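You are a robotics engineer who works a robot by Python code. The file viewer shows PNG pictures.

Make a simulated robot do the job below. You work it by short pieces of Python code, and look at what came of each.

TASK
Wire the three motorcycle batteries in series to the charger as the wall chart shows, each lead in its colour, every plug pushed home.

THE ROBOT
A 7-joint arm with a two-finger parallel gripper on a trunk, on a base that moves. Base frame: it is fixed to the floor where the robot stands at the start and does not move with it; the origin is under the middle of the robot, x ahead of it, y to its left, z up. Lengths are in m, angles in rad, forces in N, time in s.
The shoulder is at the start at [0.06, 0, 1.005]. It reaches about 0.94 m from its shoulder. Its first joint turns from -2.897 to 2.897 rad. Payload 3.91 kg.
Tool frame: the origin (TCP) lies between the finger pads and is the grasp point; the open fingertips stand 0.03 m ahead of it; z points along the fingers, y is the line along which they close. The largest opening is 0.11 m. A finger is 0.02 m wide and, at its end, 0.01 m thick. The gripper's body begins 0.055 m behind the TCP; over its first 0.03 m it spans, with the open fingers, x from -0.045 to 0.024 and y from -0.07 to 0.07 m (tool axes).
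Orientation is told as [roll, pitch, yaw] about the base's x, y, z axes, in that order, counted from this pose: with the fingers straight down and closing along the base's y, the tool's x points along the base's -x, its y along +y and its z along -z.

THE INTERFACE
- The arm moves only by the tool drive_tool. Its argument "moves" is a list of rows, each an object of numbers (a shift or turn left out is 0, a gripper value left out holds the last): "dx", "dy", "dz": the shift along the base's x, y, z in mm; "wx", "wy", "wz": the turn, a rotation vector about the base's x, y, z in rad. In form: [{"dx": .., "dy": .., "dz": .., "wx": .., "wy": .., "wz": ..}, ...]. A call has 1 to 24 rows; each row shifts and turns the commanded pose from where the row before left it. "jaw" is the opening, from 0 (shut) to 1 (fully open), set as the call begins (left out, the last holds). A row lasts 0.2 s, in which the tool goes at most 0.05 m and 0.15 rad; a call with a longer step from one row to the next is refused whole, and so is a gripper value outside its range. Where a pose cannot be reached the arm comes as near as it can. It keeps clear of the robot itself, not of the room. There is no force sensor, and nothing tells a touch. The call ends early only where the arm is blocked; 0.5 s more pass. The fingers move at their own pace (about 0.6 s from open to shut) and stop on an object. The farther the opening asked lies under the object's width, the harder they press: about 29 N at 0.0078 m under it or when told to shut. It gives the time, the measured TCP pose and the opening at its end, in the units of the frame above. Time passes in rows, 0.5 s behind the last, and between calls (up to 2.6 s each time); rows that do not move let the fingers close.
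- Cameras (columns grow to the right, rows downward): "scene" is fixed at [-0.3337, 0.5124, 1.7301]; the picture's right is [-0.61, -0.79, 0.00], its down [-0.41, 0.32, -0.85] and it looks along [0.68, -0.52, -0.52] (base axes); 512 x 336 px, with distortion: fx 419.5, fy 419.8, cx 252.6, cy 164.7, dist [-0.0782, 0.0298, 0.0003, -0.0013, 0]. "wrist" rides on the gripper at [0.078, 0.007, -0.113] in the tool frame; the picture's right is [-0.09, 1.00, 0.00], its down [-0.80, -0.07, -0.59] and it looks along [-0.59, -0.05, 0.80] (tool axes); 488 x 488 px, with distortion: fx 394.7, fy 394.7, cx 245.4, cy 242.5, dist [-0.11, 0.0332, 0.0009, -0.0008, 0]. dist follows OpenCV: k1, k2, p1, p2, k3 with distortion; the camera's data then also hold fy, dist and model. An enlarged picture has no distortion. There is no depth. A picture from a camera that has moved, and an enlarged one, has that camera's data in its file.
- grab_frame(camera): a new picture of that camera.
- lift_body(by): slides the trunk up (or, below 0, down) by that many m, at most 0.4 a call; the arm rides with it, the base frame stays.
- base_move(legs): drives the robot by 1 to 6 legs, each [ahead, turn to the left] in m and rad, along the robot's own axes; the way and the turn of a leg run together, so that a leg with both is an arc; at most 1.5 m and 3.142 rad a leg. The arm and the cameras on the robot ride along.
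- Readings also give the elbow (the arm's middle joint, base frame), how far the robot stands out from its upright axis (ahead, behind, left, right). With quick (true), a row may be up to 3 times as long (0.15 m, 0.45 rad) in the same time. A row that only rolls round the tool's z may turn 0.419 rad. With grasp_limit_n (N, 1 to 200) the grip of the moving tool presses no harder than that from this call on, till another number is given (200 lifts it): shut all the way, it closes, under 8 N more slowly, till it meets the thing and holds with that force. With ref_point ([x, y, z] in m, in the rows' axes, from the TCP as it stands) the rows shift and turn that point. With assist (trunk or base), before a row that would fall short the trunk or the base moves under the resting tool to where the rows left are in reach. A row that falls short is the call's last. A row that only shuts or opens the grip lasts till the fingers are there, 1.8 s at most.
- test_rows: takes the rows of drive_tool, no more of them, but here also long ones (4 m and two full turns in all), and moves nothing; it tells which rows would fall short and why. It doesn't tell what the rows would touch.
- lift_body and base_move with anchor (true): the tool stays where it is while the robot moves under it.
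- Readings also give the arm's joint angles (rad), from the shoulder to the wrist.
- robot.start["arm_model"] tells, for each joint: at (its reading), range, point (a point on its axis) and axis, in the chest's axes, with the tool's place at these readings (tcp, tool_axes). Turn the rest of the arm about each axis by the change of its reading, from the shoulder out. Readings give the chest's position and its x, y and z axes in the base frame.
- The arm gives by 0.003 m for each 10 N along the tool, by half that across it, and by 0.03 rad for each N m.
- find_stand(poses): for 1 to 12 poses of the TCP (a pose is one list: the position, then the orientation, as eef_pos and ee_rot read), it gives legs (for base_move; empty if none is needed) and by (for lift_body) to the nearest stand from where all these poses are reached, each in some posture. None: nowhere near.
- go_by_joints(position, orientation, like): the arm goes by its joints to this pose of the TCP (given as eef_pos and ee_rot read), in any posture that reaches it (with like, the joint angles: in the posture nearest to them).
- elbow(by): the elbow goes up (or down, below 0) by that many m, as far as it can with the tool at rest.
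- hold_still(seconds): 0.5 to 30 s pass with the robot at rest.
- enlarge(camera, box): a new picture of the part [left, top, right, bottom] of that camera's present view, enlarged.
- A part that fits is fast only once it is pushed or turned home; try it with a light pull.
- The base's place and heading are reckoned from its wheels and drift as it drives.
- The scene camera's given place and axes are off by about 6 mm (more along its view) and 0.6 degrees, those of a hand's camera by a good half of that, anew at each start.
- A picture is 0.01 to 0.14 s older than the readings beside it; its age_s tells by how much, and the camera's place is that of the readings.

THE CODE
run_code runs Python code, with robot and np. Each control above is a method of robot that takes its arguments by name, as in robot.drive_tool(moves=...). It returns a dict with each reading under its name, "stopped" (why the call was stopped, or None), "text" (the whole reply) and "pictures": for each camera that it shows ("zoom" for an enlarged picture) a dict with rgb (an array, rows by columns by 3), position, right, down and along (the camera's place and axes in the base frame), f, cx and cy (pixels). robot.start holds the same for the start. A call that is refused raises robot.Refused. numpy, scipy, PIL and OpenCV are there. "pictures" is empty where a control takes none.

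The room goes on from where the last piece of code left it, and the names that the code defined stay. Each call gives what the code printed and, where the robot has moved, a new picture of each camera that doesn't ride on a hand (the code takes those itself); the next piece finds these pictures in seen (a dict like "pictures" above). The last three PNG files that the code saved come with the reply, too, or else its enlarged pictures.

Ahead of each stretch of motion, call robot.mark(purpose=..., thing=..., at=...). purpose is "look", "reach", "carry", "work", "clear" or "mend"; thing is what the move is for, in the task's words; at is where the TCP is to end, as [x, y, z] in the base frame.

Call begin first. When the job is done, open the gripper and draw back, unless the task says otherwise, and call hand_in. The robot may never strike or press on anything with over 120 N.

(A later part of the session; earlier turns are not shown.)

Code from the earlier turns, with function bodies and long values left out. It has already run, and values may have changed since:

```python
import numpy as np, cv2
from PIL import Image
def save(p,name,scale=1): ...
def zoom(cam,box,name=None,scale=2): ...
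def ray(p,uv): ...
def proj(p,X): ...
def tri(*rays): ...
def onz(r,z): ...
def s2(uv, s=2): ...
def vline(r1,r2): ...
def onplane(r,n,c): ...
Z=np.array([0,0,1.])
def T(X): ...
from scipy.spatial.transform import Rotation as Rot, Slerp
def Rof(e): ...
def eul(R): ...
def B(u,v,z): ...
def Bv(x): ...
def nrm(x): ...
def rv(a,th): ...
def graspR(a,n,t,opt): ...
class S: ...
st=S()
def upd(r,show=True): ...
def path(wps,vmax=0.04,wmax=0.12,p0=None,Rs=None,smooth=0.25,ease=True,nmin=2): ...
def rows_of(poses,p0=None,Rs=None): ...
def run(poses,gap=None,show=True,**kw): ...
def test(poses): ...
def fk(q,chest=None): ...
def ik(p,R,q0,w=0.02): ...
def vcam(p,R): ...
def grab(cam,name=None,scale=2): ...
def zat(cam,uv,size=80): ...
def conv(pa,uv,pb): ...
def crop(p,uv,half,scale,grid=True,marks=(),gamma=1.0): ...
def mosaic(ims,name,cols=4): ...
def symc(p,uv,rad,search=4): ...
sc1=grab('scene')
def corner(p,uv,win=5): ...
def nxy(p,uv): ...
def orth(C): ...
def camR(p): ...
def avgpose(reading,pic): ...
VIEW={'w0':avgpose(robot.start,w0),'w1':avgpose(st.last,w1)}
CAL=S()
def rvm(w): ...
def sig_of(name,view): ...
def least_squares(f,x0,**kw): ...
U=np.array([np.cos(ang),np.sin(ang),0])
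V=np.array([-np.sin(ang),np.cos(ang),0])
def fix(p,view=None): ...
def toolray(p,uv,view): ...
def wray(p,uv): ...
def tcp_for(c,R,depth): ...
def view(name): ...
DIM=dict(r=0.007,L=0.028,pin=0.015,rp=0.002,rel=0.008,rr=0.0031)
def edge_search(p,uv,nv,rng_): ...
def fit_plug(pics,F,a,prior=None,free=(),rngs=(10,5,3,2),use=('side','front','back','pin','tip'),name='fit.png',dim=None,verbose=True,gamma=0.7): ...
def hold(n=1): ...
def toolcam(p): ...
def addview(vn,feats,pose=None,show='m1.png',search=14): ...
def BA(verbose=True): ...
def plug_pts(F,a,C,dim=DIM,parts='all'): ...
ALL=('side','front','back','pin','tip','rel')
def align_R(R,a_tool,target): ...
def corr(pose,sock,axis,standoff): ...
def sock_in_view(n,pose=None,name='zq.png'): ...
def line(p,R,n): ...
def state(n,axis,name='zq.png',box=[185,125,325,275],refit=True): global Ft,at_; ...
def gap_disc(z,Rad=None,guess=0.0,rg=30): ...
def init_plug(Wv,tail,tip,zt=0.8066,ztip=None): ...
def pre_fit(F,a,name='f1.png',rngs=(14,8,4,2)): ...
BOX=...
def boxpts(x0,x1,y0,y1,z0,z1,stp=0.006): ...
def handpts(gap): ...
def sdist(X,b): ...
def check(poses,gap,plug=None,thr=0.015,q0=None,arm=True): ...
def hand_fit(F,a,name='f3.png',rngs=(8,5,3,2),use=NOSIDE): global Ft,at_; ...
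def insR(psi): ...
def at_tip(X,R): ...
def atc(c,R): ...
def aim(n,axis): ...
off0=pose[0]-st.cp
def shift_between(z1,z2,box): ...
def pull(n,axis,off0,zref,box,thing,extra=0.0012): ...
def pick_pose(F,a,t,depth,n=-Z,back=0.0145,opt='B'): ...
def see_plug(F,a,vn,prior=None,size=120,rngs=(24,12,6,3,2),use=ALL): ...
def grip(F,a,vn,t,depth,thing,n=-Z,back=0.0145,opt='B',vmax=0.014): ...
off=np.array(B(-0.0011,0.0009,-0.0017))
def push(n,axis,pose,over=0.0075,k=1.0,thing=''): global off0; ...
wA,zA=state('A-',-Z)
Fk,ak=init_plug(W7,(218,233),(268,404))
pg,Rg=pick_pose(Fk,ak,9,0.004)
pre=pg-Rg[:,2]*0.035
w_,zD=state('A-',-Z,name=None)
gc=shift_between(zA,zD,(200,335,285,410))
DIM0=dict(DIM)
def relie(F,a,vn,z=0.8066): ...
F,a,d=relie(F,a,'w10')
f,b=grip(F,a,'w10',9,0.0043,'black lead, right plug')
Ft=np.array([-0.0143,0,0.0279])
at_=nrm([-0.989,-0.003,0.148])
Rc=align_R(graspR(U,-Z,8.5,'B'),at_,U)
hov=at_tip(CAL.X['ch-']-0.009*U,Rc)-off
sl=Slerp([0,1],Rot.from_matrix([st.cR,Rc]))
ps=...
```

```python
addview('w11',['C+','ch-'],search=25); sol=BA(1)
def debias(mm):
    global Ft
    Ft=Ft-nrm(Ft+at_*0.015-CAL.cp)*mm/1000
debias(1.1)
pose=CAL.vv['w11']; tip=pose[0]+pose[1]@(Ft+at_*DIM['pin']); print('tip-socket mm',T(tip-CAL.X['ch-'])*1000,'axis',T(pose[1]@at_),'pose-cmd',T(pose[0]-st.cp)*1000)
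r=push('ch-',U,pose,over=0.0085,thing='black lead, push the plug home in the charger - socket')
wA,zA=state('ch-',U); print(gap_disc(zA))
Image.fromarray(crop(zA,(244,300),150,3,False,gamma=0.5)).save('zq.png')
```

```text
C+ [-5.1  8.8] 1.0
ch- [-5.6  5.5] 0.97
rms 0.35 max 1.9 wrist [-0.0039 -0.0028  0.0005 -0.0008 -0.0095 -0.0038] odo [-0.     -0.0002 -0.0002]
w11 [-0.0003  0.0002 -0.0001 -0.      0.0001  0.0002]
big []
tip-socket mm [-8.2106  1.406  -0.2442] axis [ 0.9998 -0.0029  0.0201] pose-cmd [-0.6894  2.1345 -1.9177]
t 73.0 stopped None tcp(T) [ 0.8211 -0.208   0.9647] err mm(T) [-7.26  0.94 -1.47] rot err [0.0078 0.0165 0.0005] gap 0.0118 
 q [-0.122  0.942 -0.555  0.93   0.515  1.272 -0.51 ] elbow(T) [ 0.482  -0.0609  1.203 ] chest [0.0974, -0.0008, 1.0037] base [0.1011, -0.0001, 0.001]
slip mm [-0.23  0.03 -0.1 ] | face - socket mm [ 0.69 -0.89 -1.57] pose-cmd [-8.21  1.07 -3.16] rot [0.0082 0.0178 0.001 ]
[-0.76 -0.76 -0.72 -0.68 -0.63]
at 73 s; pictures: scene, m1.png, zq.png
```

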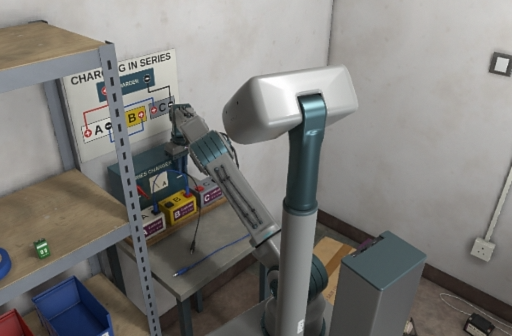

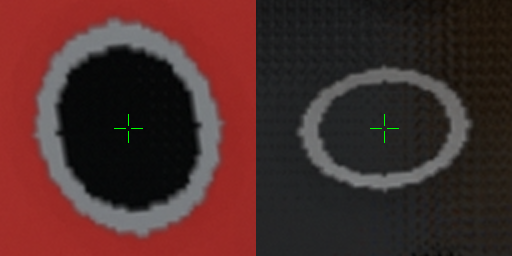

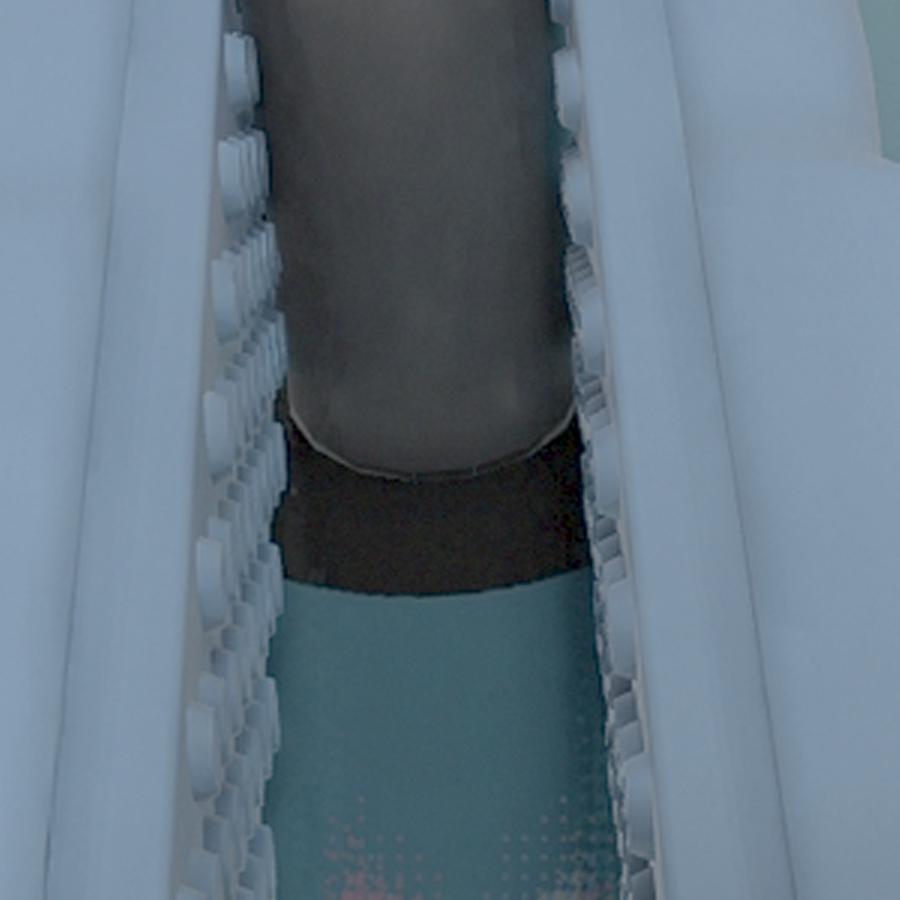

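```python
zC=pull('ch-',U,off0,zA,(200,325,285,375),'black lead, light pull on the plug in the charger - socket',extra=0.0015); print(gap_disc(zC))
z9=zoom('scene',[150,212,234,267],'z9.png')
```

```text
dev 7.52
t 73.9 stopped None tcp(T) [ 0.8197 -0.208   0.9633] err mm(T) [ 0.44  0.95 -2.87] rot err [ 0.0029 -0.0065  0.0009] gap 0.0118 
 q [-0.136  0.911 -0.555  0.991  0.517  1.222 -0.525] elbow(T) [ 0.4783 -0.0557  1.2128] chest [0.1017, 0.0002, 1.0063] base [0.1016, -0.0001, 0.003]
slip mm [-0.2   0.05 -0.24] | face - socket mm [ 1.42 -0.82 -0.05] pose-cmd [ 0.97  1.27 -2.22] rot [ 0.0028 -0.0061  0.0009]
gap change (0.53, np.int64(0), 1.0)
[-0.21 -0.25 -0.17 -0.13 -0.13]
at 74 s; pictures: scene, zq.png, z9.png
```

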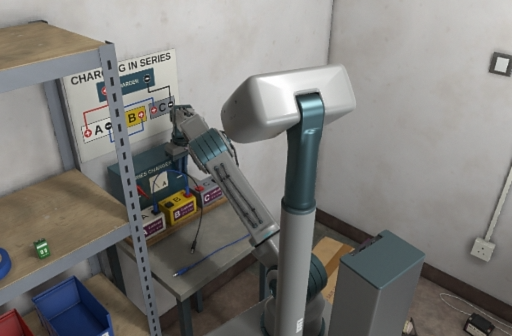

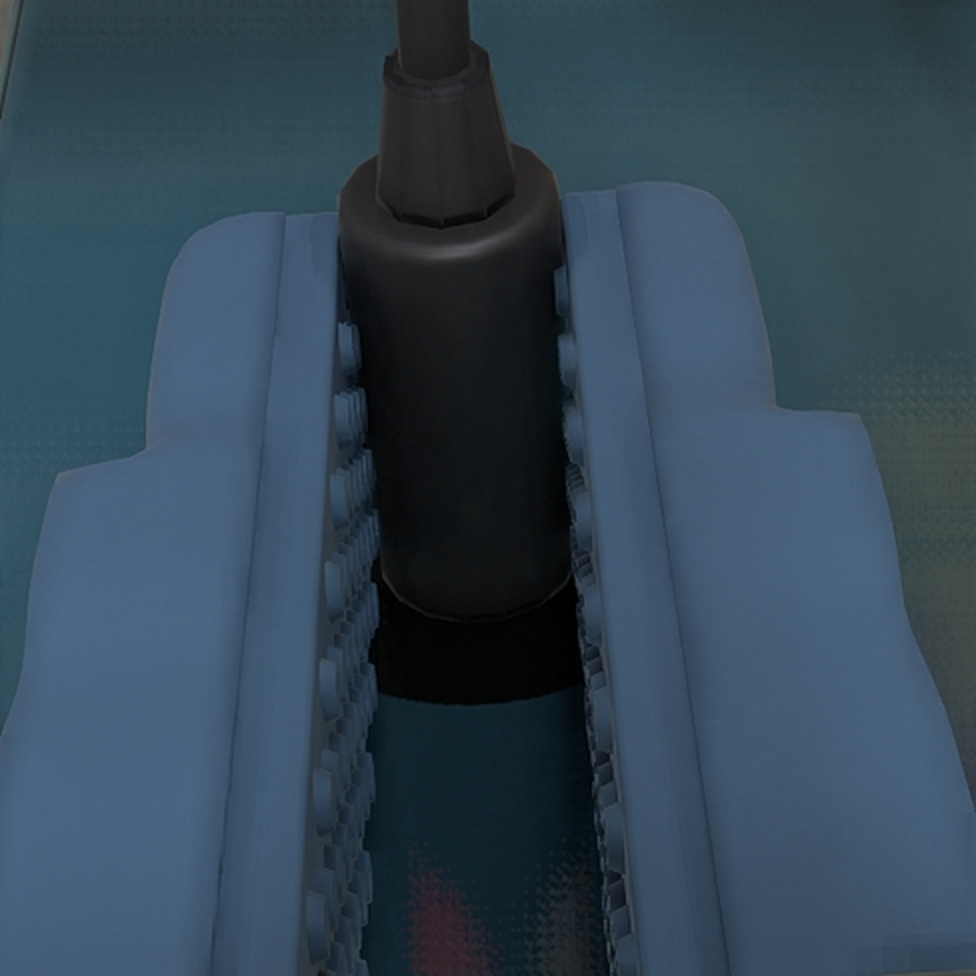

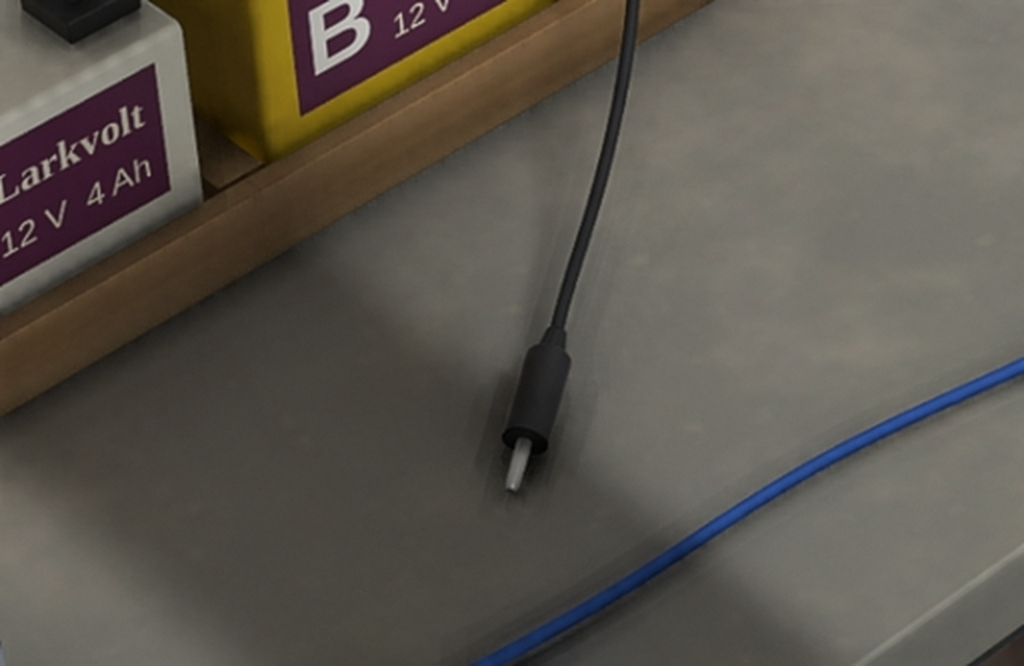

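```python
DIM.update(DIM0)
Z9=fix(z9,'s'); F,a=init_plug(Z9,(556,330),(513,487),0.812,0.803); Z9['rs']=0.6
F,a,_=fit_plug([Z9],F,a,prior=lambda F,a:[(F[2]-0.8064)/2e-4,(a[2]+0.1)/0.2],rngs=(10,6,3,2),use=('side','back','rel','pin','tip'),name='f1.png'); print(T(F),T(a))
Fk,ak=F.copy(),a.copy()
pg,Rg=pick_pose(Fk,ak,9,0.0045); pre=pg-Rg[:,2]*0.035; print(T(Rg[:,2]))
up=st.cp-st.cR[:,2]*0.032-0.006*U
for sgn in (1,):
    w=Rot.from_matrix(Rg@st.cR.T).as_rotvec(); print('turn',T(w))
    Rm=lambda k:rvm(w*k)@st.cR
    ps=path([(up,st.cR),(B(0.73,-0.225,1.015),Rm(0.15)),(B(0.645,-0.18,0.975),Rm(0.6)),(pre+0.025*Z,Rm(0.95)),(pre,Rg)],vmax=0.04,wmax=0.148); qp=check(ps,0.024,thr=0.03); test(ps[:24])
for psi in (-45,-30,-15,15,30):
    Ri=graspR(-Z,U*np.cos(np.radians(psi))+V*np.sin(np.radians(psi)),9,'B'); pi_=tcp_for(CAL.X['C-']+0.014*Z,Ri,0.004)
    print(psi); check(path([(pi_+0.03*Z-0.05*Ri[:,2],Ri),(pi_,Ri)],p0=pre,Rs=Rg),0.012,q0=qp,thr=0.02)
```

```text
init len 0.05419903571752168
{'back': (8, 0.12), 'pin': (12, 0.12), 'rel': (12, 0.01), 'side': (28, 0.72), 'tip': (3, 0.01)}
sd mm [0.27 0.19 0.2 ] ang [0.01  0.008] {}
[ 0.5942 -0.0586  0.8064] [-0.5776  0.7957 -0.1822]
[ 0.0153 -0.0211 -0.9997]
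turn [-0.1765  0.0894  2.188 ]
18 rows; near: {'finger/charger': (8.4, 0), 'housing/arch1': (24.9, 1), 'finger/pB+': (28.8, 2)}
 q end [-0.18  0.46 -0.12  2.04  0.06  0.63 -2.34  0.  ] max step [0.02 0.09 0.04 0.13 0.04 0.05 0.16] max err 0.0
every row is in reach
-45
15 rows; near: {'finger/tC-': (4.1, 14), 'housing/tC+': (10.4, 14), 'housing/batt': (11.5, 14), 'finger/batt': (11.9, 14)}
 q end [-0.83  1.44 -1.3   2.05  0.17 -0.58 -1.88  0.  ] max step [0.15 0.13 0.2  0.07 0.11 0.12 0.1 ] max err 0.0
-30
16 rows; near: {'finger/tC-': (4.1, 15), 'finger/batt': (11.9, 15)}
 q end [-0.57  1.1  -1.01  2.11  0.09 -1.01 -2.3   0.  ] max step [0.13 0.07 0.18 0.08 0.09 0.15 0.05] max err 0.0
-15
16 rows; near: {'finger/tC-': (4.1, 15), 'finger/batt': (11.9, 15)}
 q end [-0.15  0.85 -0.63  2.09 -0.26 -1.23 -2.61  0.  ] max step [0.07 0.08 0.11 0.08 0.07 0.17 0.06] max err 0.0
15
18 rows; near: {'finger/tC-': (4.1, 17), 'finger/batt': (11.9, 17)}
 q end [ 1.03  0.93  0.61  1.85 -1.31 -0.81 -2.87  0.  ] max step [0.19 0.07 0.16 0.08 0.14 0.12 0.1 ] max err 0.0
30
20 rows; near: {'finger/tC-': (4.1, 19), 'finger/batt': (11.9, 19)}
 q end [ 1.24  1.2   0.97  1.63 -2.16 -0.65 -2.36  0.  ] max step [0.24 0.45 0.43 0.24 0.55 0.69 0.71] max err 0.357
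at 74 s; pictures: scene, f1.png
```

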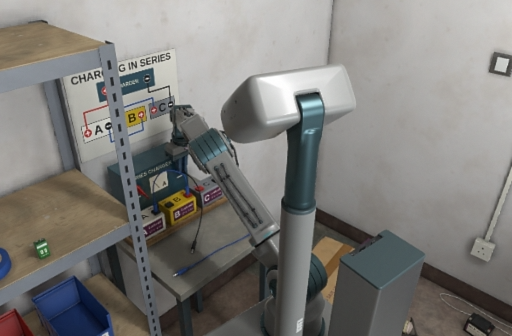

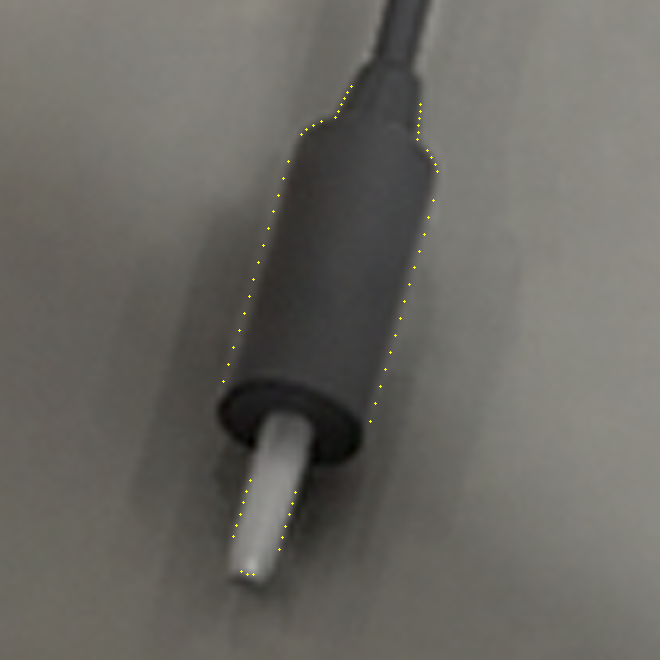

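```python
Fs,as_=Ft.copy(),at_.copy()
def carryC(psi,p0,Rs,q0,verbose=True):
    Ri=insR(psi); hov=at_tip(CAL.X['C-']+0.009*Z,Ri)-off; sl=Slerp([0,1],Rot.from_matrix([Rs,Ri]))
    wp=[(p0+0.035*Z,Rs),atc(B(0.625,-0.13,0.90),sl(0.4).as_matrix()),atc(B(0.67,-0.24,0.94),sl(0.9).as_matrix()),atc(B(0.715,-0.29,0.942),Ri),(hov+0.005*Z-0.008*Ri[:,2],Ri),(hov,Ri)]
    ps=path(wp,vmax=0.03,wmax=0.12,p0=p0,Rs=Rs,smooth=0.2); q=check(ps,0.012,(Ft,at_),thr=0.02,q0=q0); print('  elbow',T(fk(q)[2][3])); return wp,ps,hov
ps0=path([(up,st.cR),(B(0.73,-0.225,1.015),Rm(0.15)),(B(0.645,-0.18,0.975),Rm(0.6)),(pre+0.025*Z,Rm(0.95)),(pre,Rg)],vmax=0.04,wmax=0.148)
for psi in (-40,-30,-20):
    print(psi); wp,ps,hov=carryC(psi,pg,Rg,qp)
    allp=ps0[1::3]+[(pg,Rg)]+ps[1::2]+[ps[-1],(ps[-1][0]-0.03*Z,ps[-1][1])]; print(len(allp)); test(allp)
```

```text
-40
17 rows; near: {'plug/tC-': (11.2, 16), 'plug/table': (11.4, 0), 'finger/table': (16.2, 0), 'plug/batt': (19.1, 16)}
 q end [-0.81  1.4  -1.33  2.08  0.1  -0.72 -1.88  0.  ] max step [0.21 0.14 0.26 0.08 0.14 0.16 0.13] max err 0.0
  elbow [0.4824 0.1689 1.064 ]
17
every row is in reach
-30
18 rows; near: {'plug/table': (10.8, 0), 'plug/tC-': (11.2, 17), 'finger/table': (15.7, 0), 'plug/batt': (19.1, 17)}
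 q end [-0.66  1.18 -1.17  2.12  0.05 -0.99 -2.13  0.  ] max step [0.21 0.1  0.25 0.08 0.13 0.17 0.1 ] max err 0.0
  elbow [0.4905 0.1121 1.1368]
18
every row is in reach
-20
18 rows; near: {'plug/table': (11.1, 0), 'plug/tC-': (11.2, 17), 'finger/table': (15.9, 0), 'plug/batt': (19.1, 17)}
 q end [-0.45  0.99 -0.98  2.12 -0.13 -1.2  -2.34  0.  ] max step [0.2  0.07 0.23 0.09 0.11 0.18 0.07] max err 0.0
  elbow [0.4852 0.0359 1.1957]
18
every row is in reach
at 74 s; pictures: scene
```

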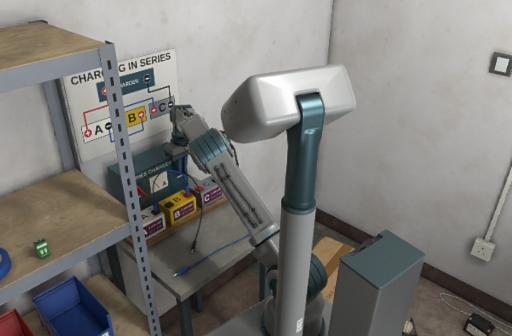

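```python
def carryJ(sock,psi,p0,Rs,q0,cs,qi=None):
    Ri=insR(psi); hov=at_tip(CAL.X[sock]+0.009*Z,Ri)-off
    q1,e=ik(p0+0.035*Z,Rs,q0); q2,e2=ik(hov,Ri,np.array(qi)); print('goal q',np.round(q2,2),round(e2,3),'elbow',T(fk(q2)[2][3]))
    wp=[(p0+0.035*Z,Rs)]
    for k,c in cs:
        q=q1+(q2-q1)*k; R=fk(q)[1]; wp.append(atc(Bv(c),R))
    wp+=[(hov+0.005*Z-0.008*Ri[:,2],Ri),(hov,Ri)]
    ps=path(wp,vmax=0.03,wmax=0.12,p0=p0,Rs=Rs,smooth=0.2); check(ps,0.012,(Ft,at_),thr=0.02,q0=q0)
    q=q0; el=[]
    for p,R in ps: q,e=ik(p,R,q); el.append(T(fk(q)[2][3]))
    el=np.array(el); print('  elbow v max',el[:,1].max().round(3),'u max',el[:,0].max().round(3),'end',el[-1]); return ps,hov
cs=[(0.2,(0.612,-0.10,0.875)),(0.4,(0.63,-0.15,0.91)),(0.6,(0.65,-0.205,0.932)),(0.8,(0.678,-0.255,0.942)),(0.97,(0.715,-0.292,0.942))]
for psi,qi in ((-20,[0.0,0.8,-0.4,2.1,-0.3,-1.3,-2.7]),(-10,[0.1,0.8,-0.4,2.1,-0.4,-1.3,-2.7])):
    print(psi); ps,hov=carryJ('C-',psi,pg,Rg,qp,cs,qi)
```

```text
-20
goal q [-0.06  0.73 -0.46  2.12 -0.16 -1.13 -2.8 ] 0.0 elbow [ 0.4348 -0.0734  1.2669]
17 rows; near: {'plug/table': (10.9, 0), 'plug/tC-': (11.2, 16), 'finger/table': (15.7, 0), 'plug/batt': (19.1, 16)}
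 q end [-0.29  0.84 -0.75  2.12 -0.15 -1.17 -2.57  0.  ] max step [0.1  0.09 0.15 0.07 0.08 0.17 0.06] max err 0.0
  elbow v max 0.009 u max 0.463 end [ 0.4628 -0.0149  1.2381]
-10
goal q [ 0.06  0.74 -0.43  2.08 -0.43 -1.21 -2.73] 0.0 elbow [ 0.4299 -0.1043  1.2646]
17 rows; near: {'plug/tC-': (11.2, 16), 'plug/table': (11.3, 0), 'finger/table': (16.1, 0), 'plug/batt': (19.1, 16)}
 q end [-0.15  0.83 -0.7   2.08 -0.39 -1.28 -2.55  0.  ] max step [0.11 0.09 0.16 0.08 0.08 0.18 0.07] max err 0.0
  elbow v max 0.006 u max 0.459 end [ 0.4595 -0.055   1.241 ]
at 74 s; pictures: none, as the robot has not moved
```

```python
robot.mark(purpose='clear',thing='black lead, plug in the charger - socket',at=[float(x) for x in up])
r=run(line(st.cp+0.0017*U,st.cR,1),gap=0.024,show=False)
ps0=path([(up,st.cR),(B(0.73,-0.225,1.015),Rm(0.15)),(B(0.645,-0.18,0.975),Rm(0.6)),(pre+0.025*Z-off,Rm(0.95)),(pre-off,Rg)],vmax=0.04,wmax=0.14); check(ps0,0.024)
robot.mark(purpose='reach',thing='black lead, free plug',at=[float(x) for x in pg])
r=run(ps0)
F,a,w12=see_plug(Fk,ak,'w12'); z8=zoom('scene',[100,140,270,280],'z8.png')
```

```text
19 rows; near: {'finger/charger': (7.3, 0)}
 q end [-0.18  0.46 -0.12  2.03  0.06  0.64 -2.34  0.  ] max step [0.02 0.09 0.03 0.12 0.03 0.05 0.15] max err 0.0
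t 79.6 stopped None tcp(T) [ 0.6024 -0.0699  0.8693] err mm(T) [-0.36 -0.23 -1.91] rot err [ 0.002   0.0076 -0.0022] gap 0.0235 
 q [-0.182  0.463 -0.127  2.028  0.065  0.644 -2.344] elbow(T) [ 0.3582 -0.0268  1.3277] chest [0.0988, -0.0001, 1.0049] base [0.1013, -0.0001, 0.001]
{'back': (8, 0.55), 'front': (15, 0.55), 'pin': (12, 1.36), 'rel': (12, 0.59), 'side': (28, 0.18), 'tip': (3, 0.18)}
sd mm [0.1  0.1  0.27] ang [0.003 0.004] {}
F [ 0.5921 -0.0574  0.804 ] a [-0.5575  0.7994 -0.2239] off [-0.848  -0.2056 -2.1933]
at 80 s; pictures: scene, w12.png, f1.png, z8.png
```

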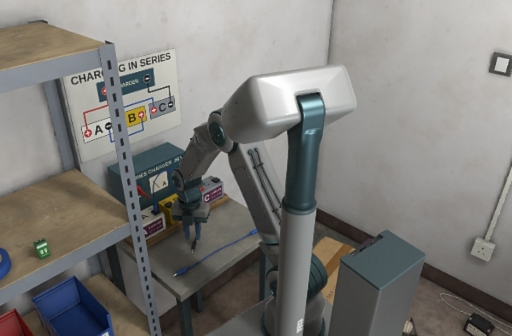

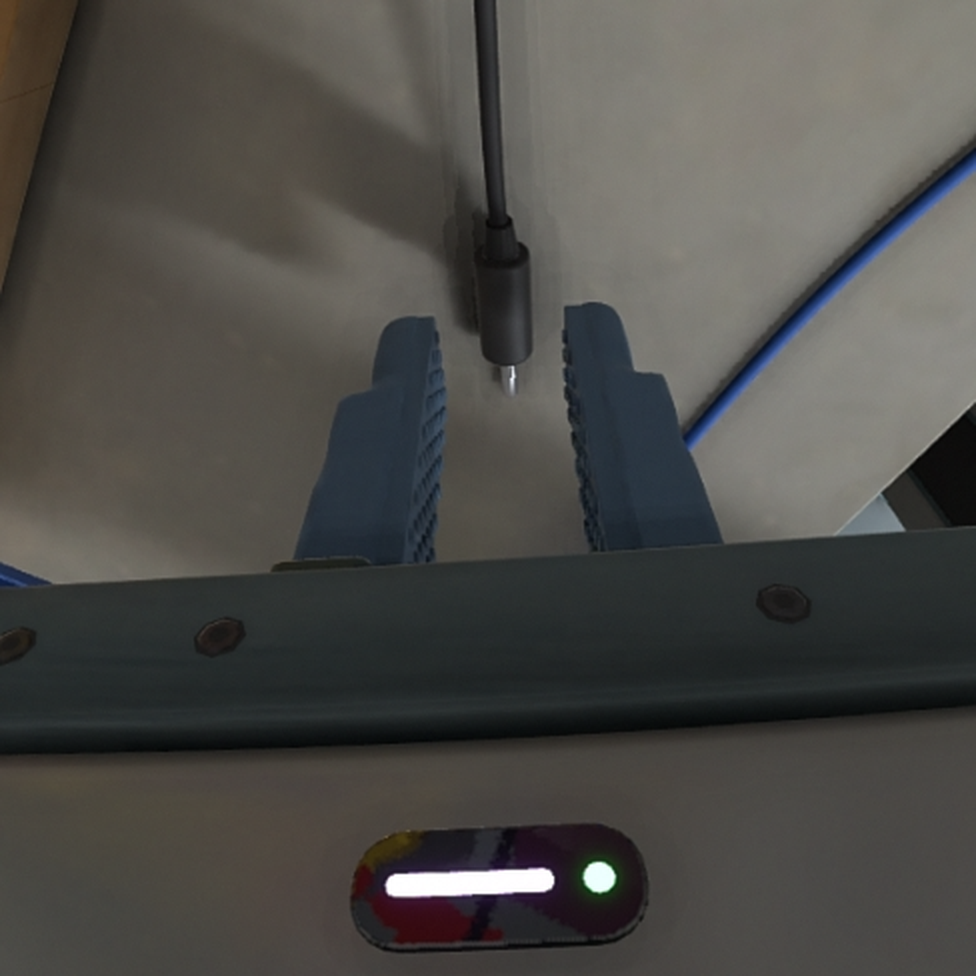

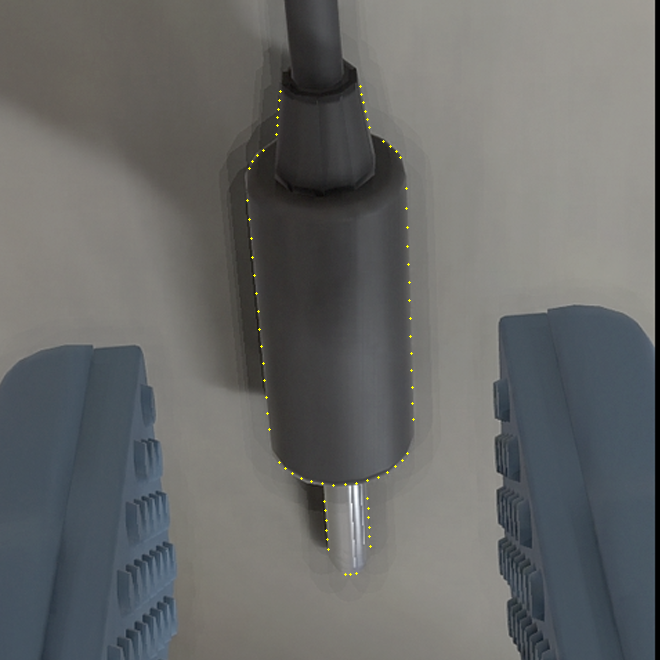

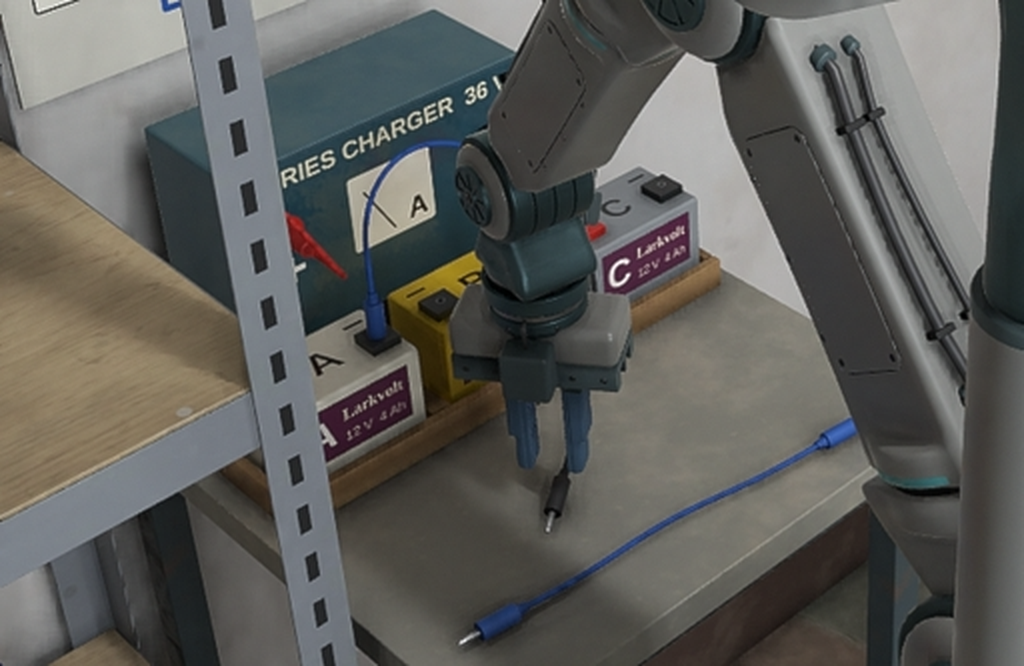

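```python
Wv=fix(w12,VIEW['w12']); zw=fix(zat('wrist',proj(Wv,F-a*0.01)[0],110),VIEW['w12']); zw['use']=('side','front','back','rel','tip')
zs_=fix(zat('scene',proj(fix(sc1,'s'),F-a*0.01)[0],84),'s'); zs_['rs']=0.5; zs_['use']=('side','pin','tip')
o=Wv['position']; F=o+(F-o)*(0.8064-o[2])/(F[2]-o[2])
F,a,d=fit_plug([zw,zs_],F,a,prior=lambda F,a:[(F[2]-0.8064)/1e-4],free=('r','L','r1','r2'),rngs=(8,4,2),name='f2.png'); print(T(F),T(a))
DIM.update({k:float(d[k]) for k in ('r','L','r1','r2')})
f,b=grip(F,a,'w12',10,0.0055,'black lead, free plug')
p_=avgpose(st.last,grab('wrist')); print('from world',p_[1].T@(F-p_[0]),p_[1].T@a)
if abs(f[1])<0.003 and (f-b*0.014)[2]<0.0285:
    r=run(hold(1),gap=0); hand_fit(f*[1,0,1],b*[1,0,1])
```

```text
{'back': (8, 0.52), 'front': (15, 0.46), 'rel': (12, 1.0), 'side': (28, 0.18), 'tip': (3, 0.27)}
{'pin': (12, 0.85), 'side': (28, 1.26), 'tip': (3, 1.22)}
sd mm [0.04 0.04 0.09] ang [0.003 0.004] {'r': np.float64(0.00638), 'L': np.float64(0.02814), 'r1': np.float64(0.00373), 'r2': np.float64(0.00312)}
[ 0.5929 -0.0587  0.8066] [-0.547   0.7852 -0.2902]
5 rows; near: {'finger/table': (4.1, 4)}
t 80.8 stopped None tcp(T) [ 0.6009 -0.0676  0.8351] err mm(T) [ 0.85 -0.08 -2.18] rot err [ 0.0051  0.0048 -0.0008] gap 0.0235 
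 q [-0.265  0.511 -0.182  2.093 -0.002  0.475 -2.232] elbow(T) [ 0.3754 -0.0091  1.317 ] chest [0.0989, -0.0002, 1.0049] base [0.1013, -0.0001, 0.001]
{'back': (8, 0.26), 'front': (15, 0.27), 'pin': (12, 0.27), 'rel': (12, 0.98), 'side': (28, 0.01), 'tip': (3, 0.17)}
sd mm [0.12 0.02 0.18] ang [0.002 0.003] {}
in tool F [-0.0141  0.0001  0.0272] a [-0.9845 -0.001   0.1753] tilt 10.1 centre [-0.0004  0.0001  0.0248] pose-cmd [-0.2981 -0.2548 -1.7551]
from world [-0.0145  0.0004  0.0275] [-0.9836  0.0012  0.1803]
t 81.4 stopped None tcp(T) [ 0.6007 -0.067   0.835 ] err mm(T) [ 0.64  0.46 -2.28] rot err [ 0.0002 -0.0023  0.0005] gap 0.0114 
 q [-0.276  0.51  -0.188  2.098 -0.009  0.464 -2.222] elbow(T) [ 0.3752 -0.0106  1.3183] chest [0.0989, -0.0001, 1.0049] base [0.1013, -0.0001, 0.001]
{'back': (8, 0.25), 'front': (15, 0.34), 'pin': (12, 0.34), 'rel': (11, 0.52), 'tip': (3, 0.24)}
sd mm [0.17 0.02 0.25] ang [0.003 0.004] {}
Ft [-0.0139  0.0001  0.0266] a [-0.9853 -0.0004  0.1706] tilt 9.8 tip [-0.0292  0.0001  0.0292]
at 81 s; pictures: scene, f2.png, f1.png, f3.png
```

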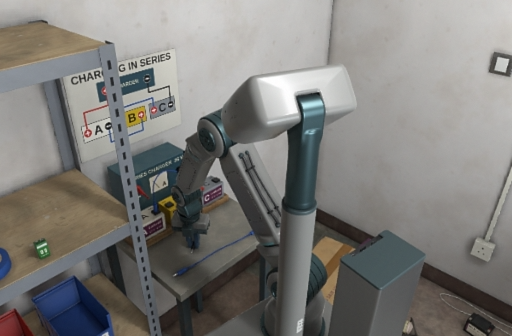

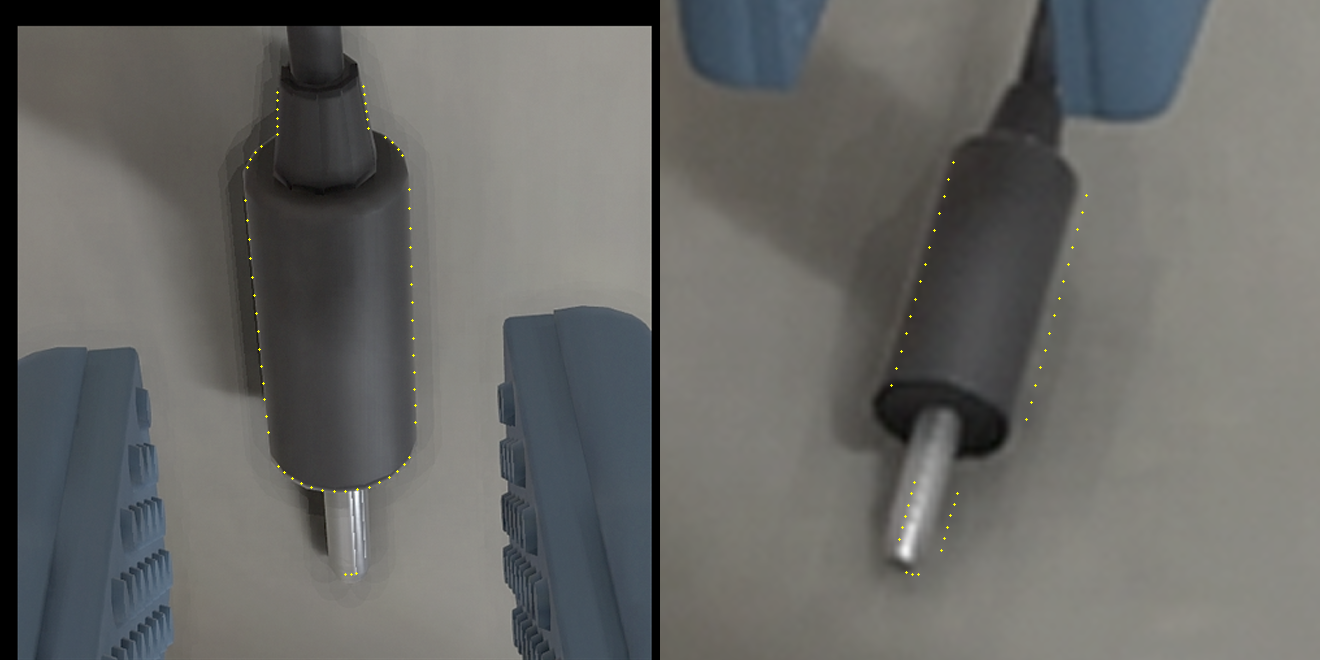

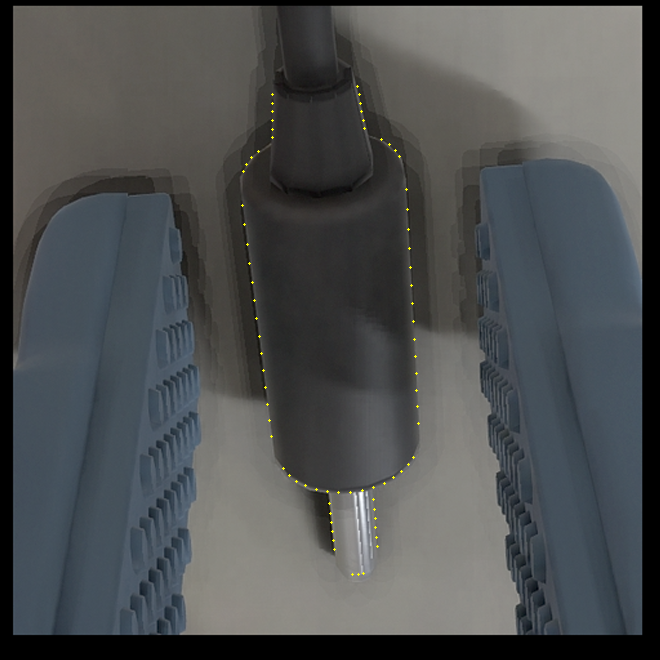

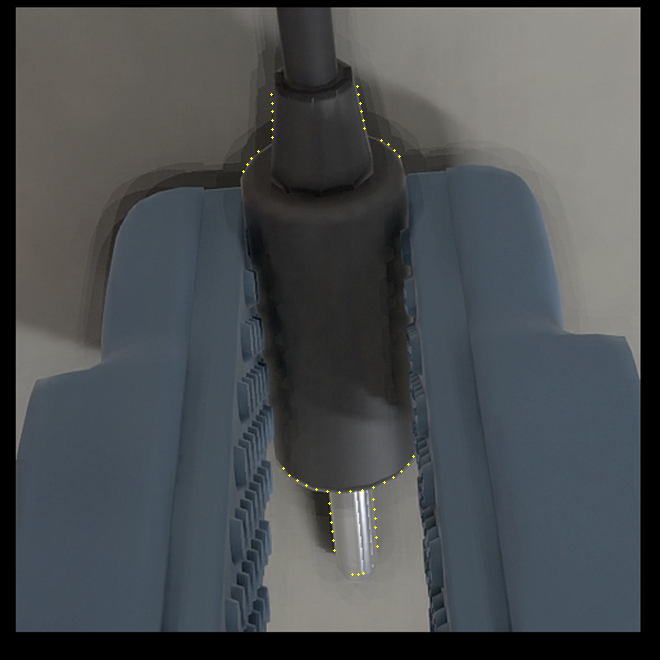

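```python
p_=avgpose(st.last,grab('wrist')); g=proj(fix(sc1,'s'),p_[0]+p_[1]@Ft)[0]
zs_=fix(zat('scene',g-[0,3],84),'s'); h=0.0058
edges=[[(-0.0096,s*h,z) for z in np.linspace(0.0,0.0297,8)] for s in (1,-1)]+[[(-0.0096,s*y,0.0297) for y in np.linspace(h,h+0.004,3)] for s in (1,-1)]
E=np.array(sum(edges,[])); th=np.linspace(0,6.28,16); e1=nrm(np.cross(at_,[0,1,0]))
Pp=np.vstack([[Ft+0.0064*(np.cos(t)*e1+np.sin(t)*np.array([0,1,0])) for t in th],[Ft,Ft+at_*0.0155]])
c=proj(zs_,p_[0]+p_[1]@Ft)[0]-[0,8]
im0=crop(zs_,c,45,8,False,gamma=0.6); im1=crop(zs_,c,45,8,False,proj(zs_,p_[0]+np.vstack([E,Pp])@p_[1].T),0.6); mosaic([im0,im1],'m1.png',2)
print(p_[1].T@nrm(p_[0]-zs_['position']),np.linalg.norm(p_[0]-zs_['position'])/zs_['f']*1000/8,'mm per shown px')
```

```text
[ 0.6378 -0.242   0.7312] 0.06917597470509565 mm per shown px
at 81 s; pictures: m1.png
```

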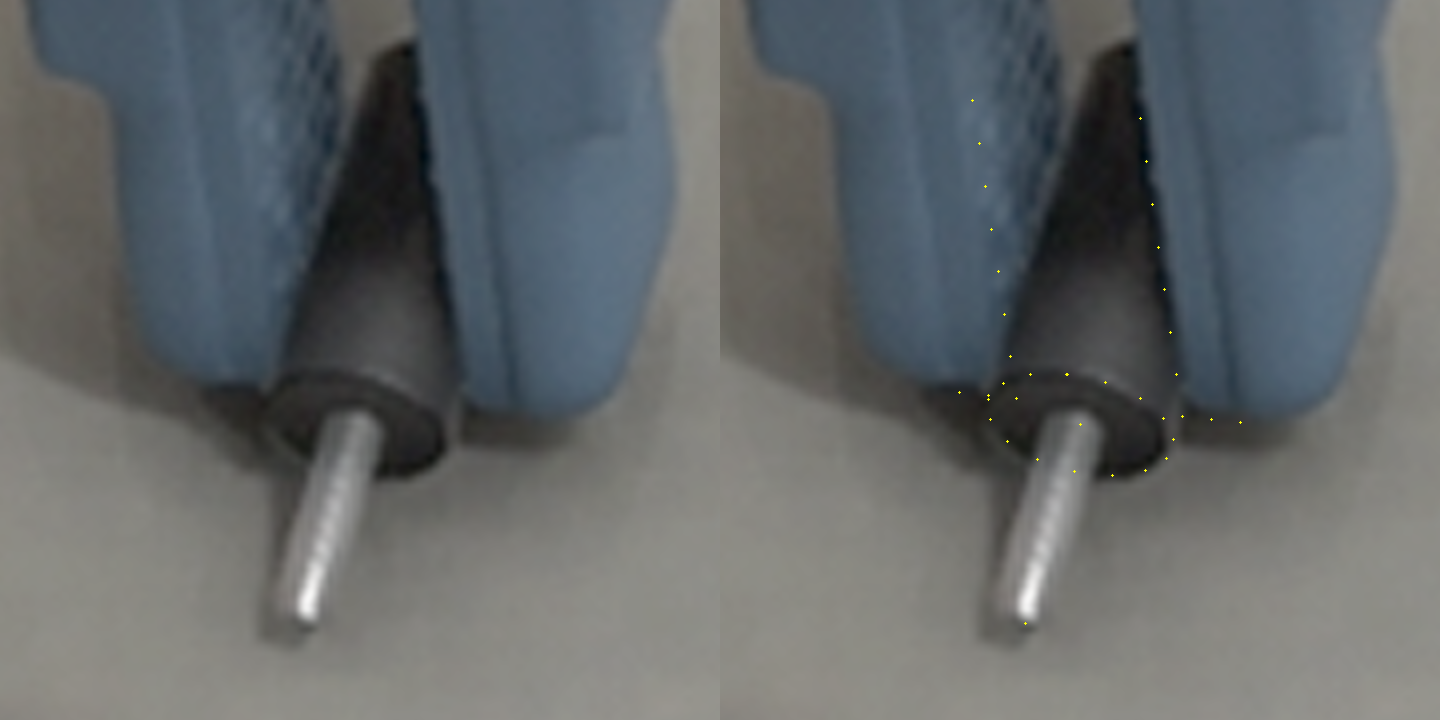

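```python
debias(-0.3); Fkeep,akeep=Ft.copy(),at_.copy()
off=B(-0.0008,0.0003,-0.0018)
ps,hov=carryJ('C-',-15,st.cp,st.cR,st.q,cs,[0.0,0.8,-0.4,2.1,-0.3,-1.3,-2.7]); test(ps)
robot.mark(purpose='carry',thing='black lead, plug for battery C -',at=[float(x) for x in hov])
r=run(ps)
pose,tip=aim('C-',-Z); z8=zoom('scene',[100,140,270,280],'z8.png'); wa=grab('wrist','wa.png')
```

```text
goal q [-0.02  0.72 -0.47  2.09 -0.32 -1.11 -2.73] 0.0 elbow [ 0.4268 -0.0834  1.2688]
16 rows; near: {'plug/tC-': (11.3, 15), 'plug/table': (14.3, 0), 'finger/table': (18.0, 0), 'plug/batt': (19.2, 15)}
 q end [-0.23  0.82 -0.73  2.09 -0.31 -1.16 -2.53  0.  ] max step [0.07 0.09 0.12 0.07 0.07 0.17 0.07] max err 0.0
  elbow v max 0.007 u max 0.454 end [ 0.4539 -0.0337  1.2446]
every row is in reach
t 85.0 stopped None tcp(T) [ 0.7238 -0.2979  0.9372] err mm(T) [-0.53 -0.42 -1.23] rot err [ 0.0008 -0.0008 -0.0052] gap 0.0114 
 q [-0.265  0.846 -0.782  2.091 -0.293 -1.175 -2.492] elbow(T) [ 0.4612 -0.0241  1.2375] chest [0.0989, -0.0001, 1.0053] base [0.1013, -0.0001, 0.001]
{'back': (8, 0.15), 'front': (15, 0.25), 'pin': (12, 0.43), 'rel': (12, 0.75), 'tip': (3, 0.36)}
sd mm [0.17 0.02 0.26] ang [0.003 0.004] {}
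Ft [-0.0131  0.0001  0.0259] a [-0.9768 -0.0055  0.2139] tilt 12.4 tip [-0.0282 -0.      0.0292]
sym 0.98 shift mm [0.4831 1.0496 0.1983]
tip-socket mm [ 0.5379 -0.0058 10.9863] axis [ 0.0444 -0.0062 -0.999 ] pose-cmd [-0.2389  0.3311 -0.9401]
at 85 s; pictures: scene, zq.png, z8.png, wa.png
```

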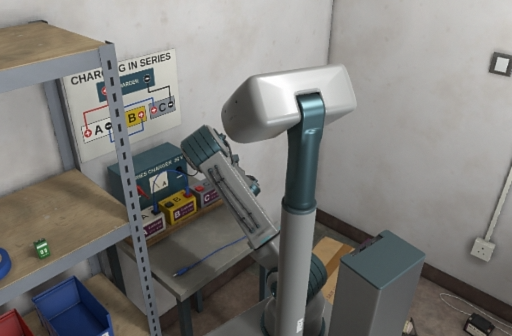

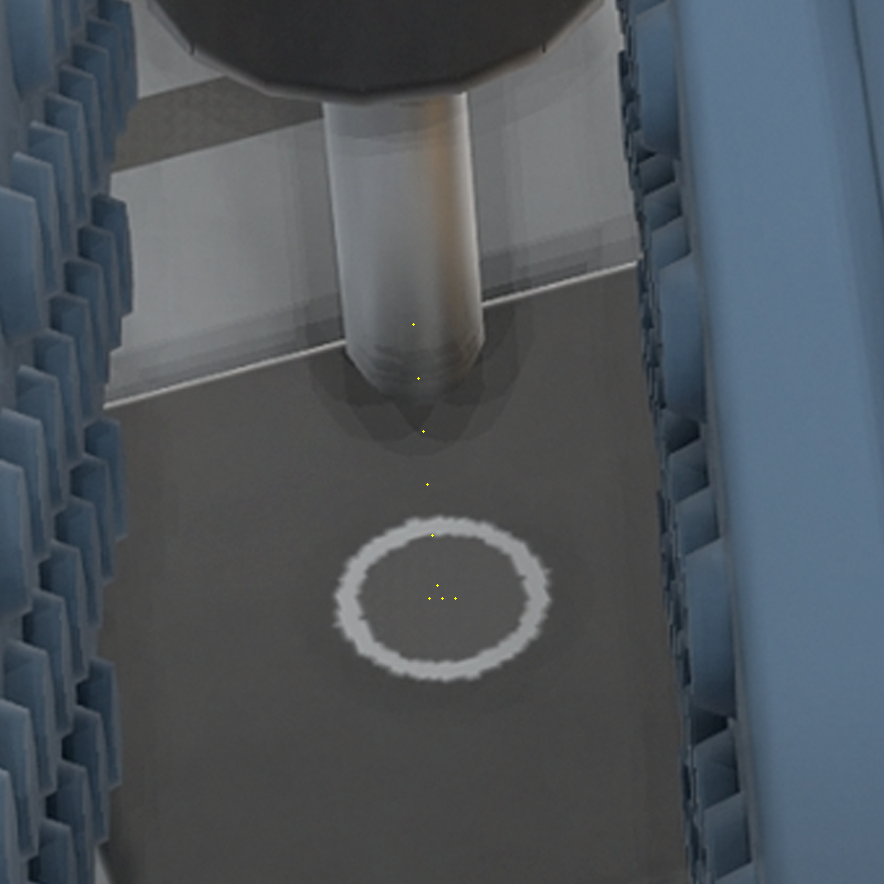

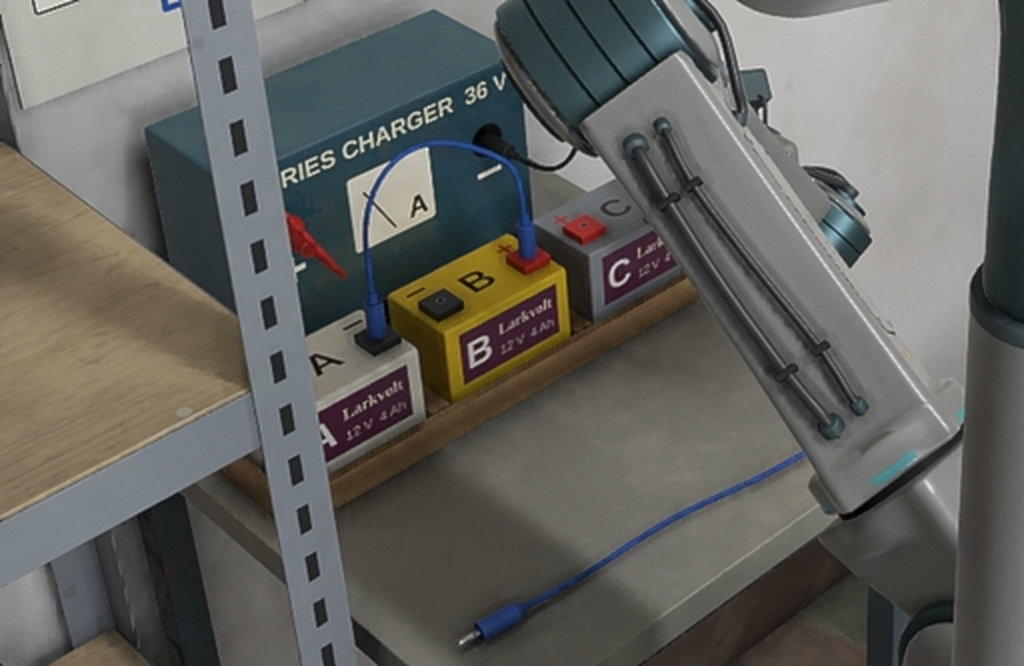

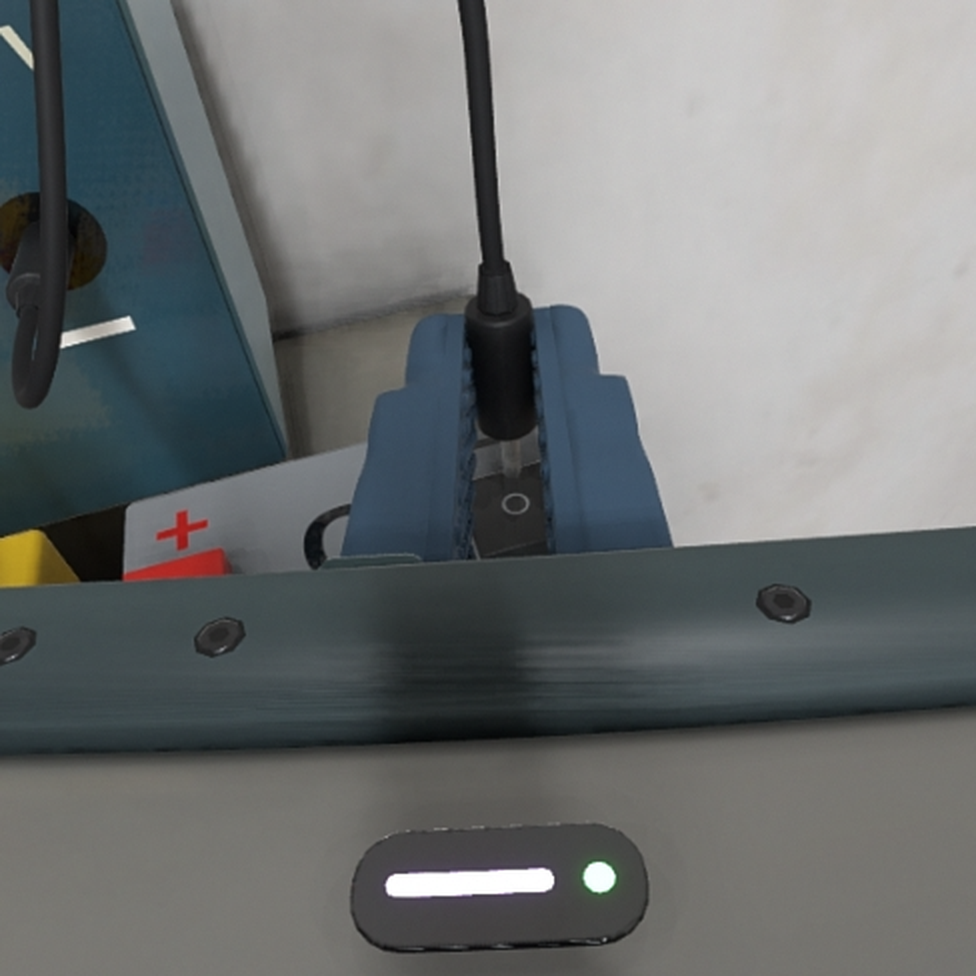

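```python
Ft,at_=Fkeep.copy(),akeep.copy()
pose,z,uv=sock_in_view('C-')
tip=pose[0]+pose[1]@(Ft+at_*DIM['pin']); print('tip-socket mm',T(tip-CAL.X['C-'])*1000,'axis',T(pose[1]@at_))
z2_=zoom('wrist',[190,120,320,265]); zt=toolcam(z2_); uvp=proj(zt,plug_pts(Ft,at_,CAL.cp,DIM)[0])
Image.fromarray(crop(z2_,(uvp.max(0)+uvp.min(0))/2,200,2.4,False,uvp,0.55)).save('zq.png')
```

```text
sym 0.98 shift mm [0.4831 1.0496 0.1983]
tip-socket mm [ 0.5342 -0.1082  9.8678] axis [ 0.0005  0.0007 -1.    ]
at 85 s; pictures: zq.png
```

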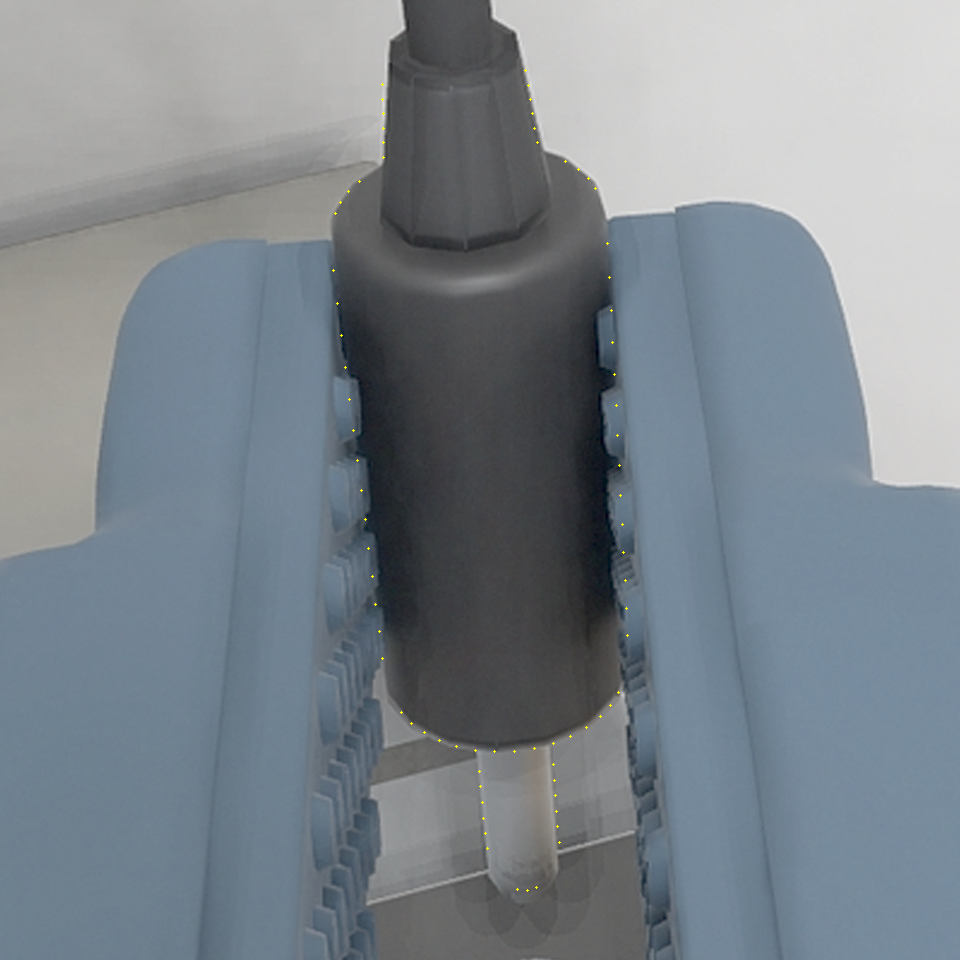

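```python
r=push('C-',-Z,pose,k=0.5,over=0.008,thing='black lead, push the plug home in battery C -')
wA,zA=state('C-',-Z)
Image.fromarray(crop(zA,(244,300),150,3,False,gamma=0.5)).save('zq.png')
```

```text
t 87.0 stopped None tcp(T) [ 0.7234 -0.2977  0.9108] err mm(T) [-0.75 -0.31  5.72] rot err [-0.0042 -0.0215 -0.0092] gap 0.0114 
 q [-0.246  0.923 -0.752  2.08  -0.23  -1.244 -2.506] elbow(T) [ 0.4769 -0.0264  1.2109] chest [0.0979, -0.0012, 1.0065] base [0.1013, -0.0001, 0.001]
slip mm [ 0.09 -0.12 -0.3 ] | face - socket mm [-0.31 -1.37  0.  ] pose-cmd [-0.94 -1.06  6.42] rot [-0.0032 -0.021  -0.0091]
at 87 s; pictures: scene, zq.png
```

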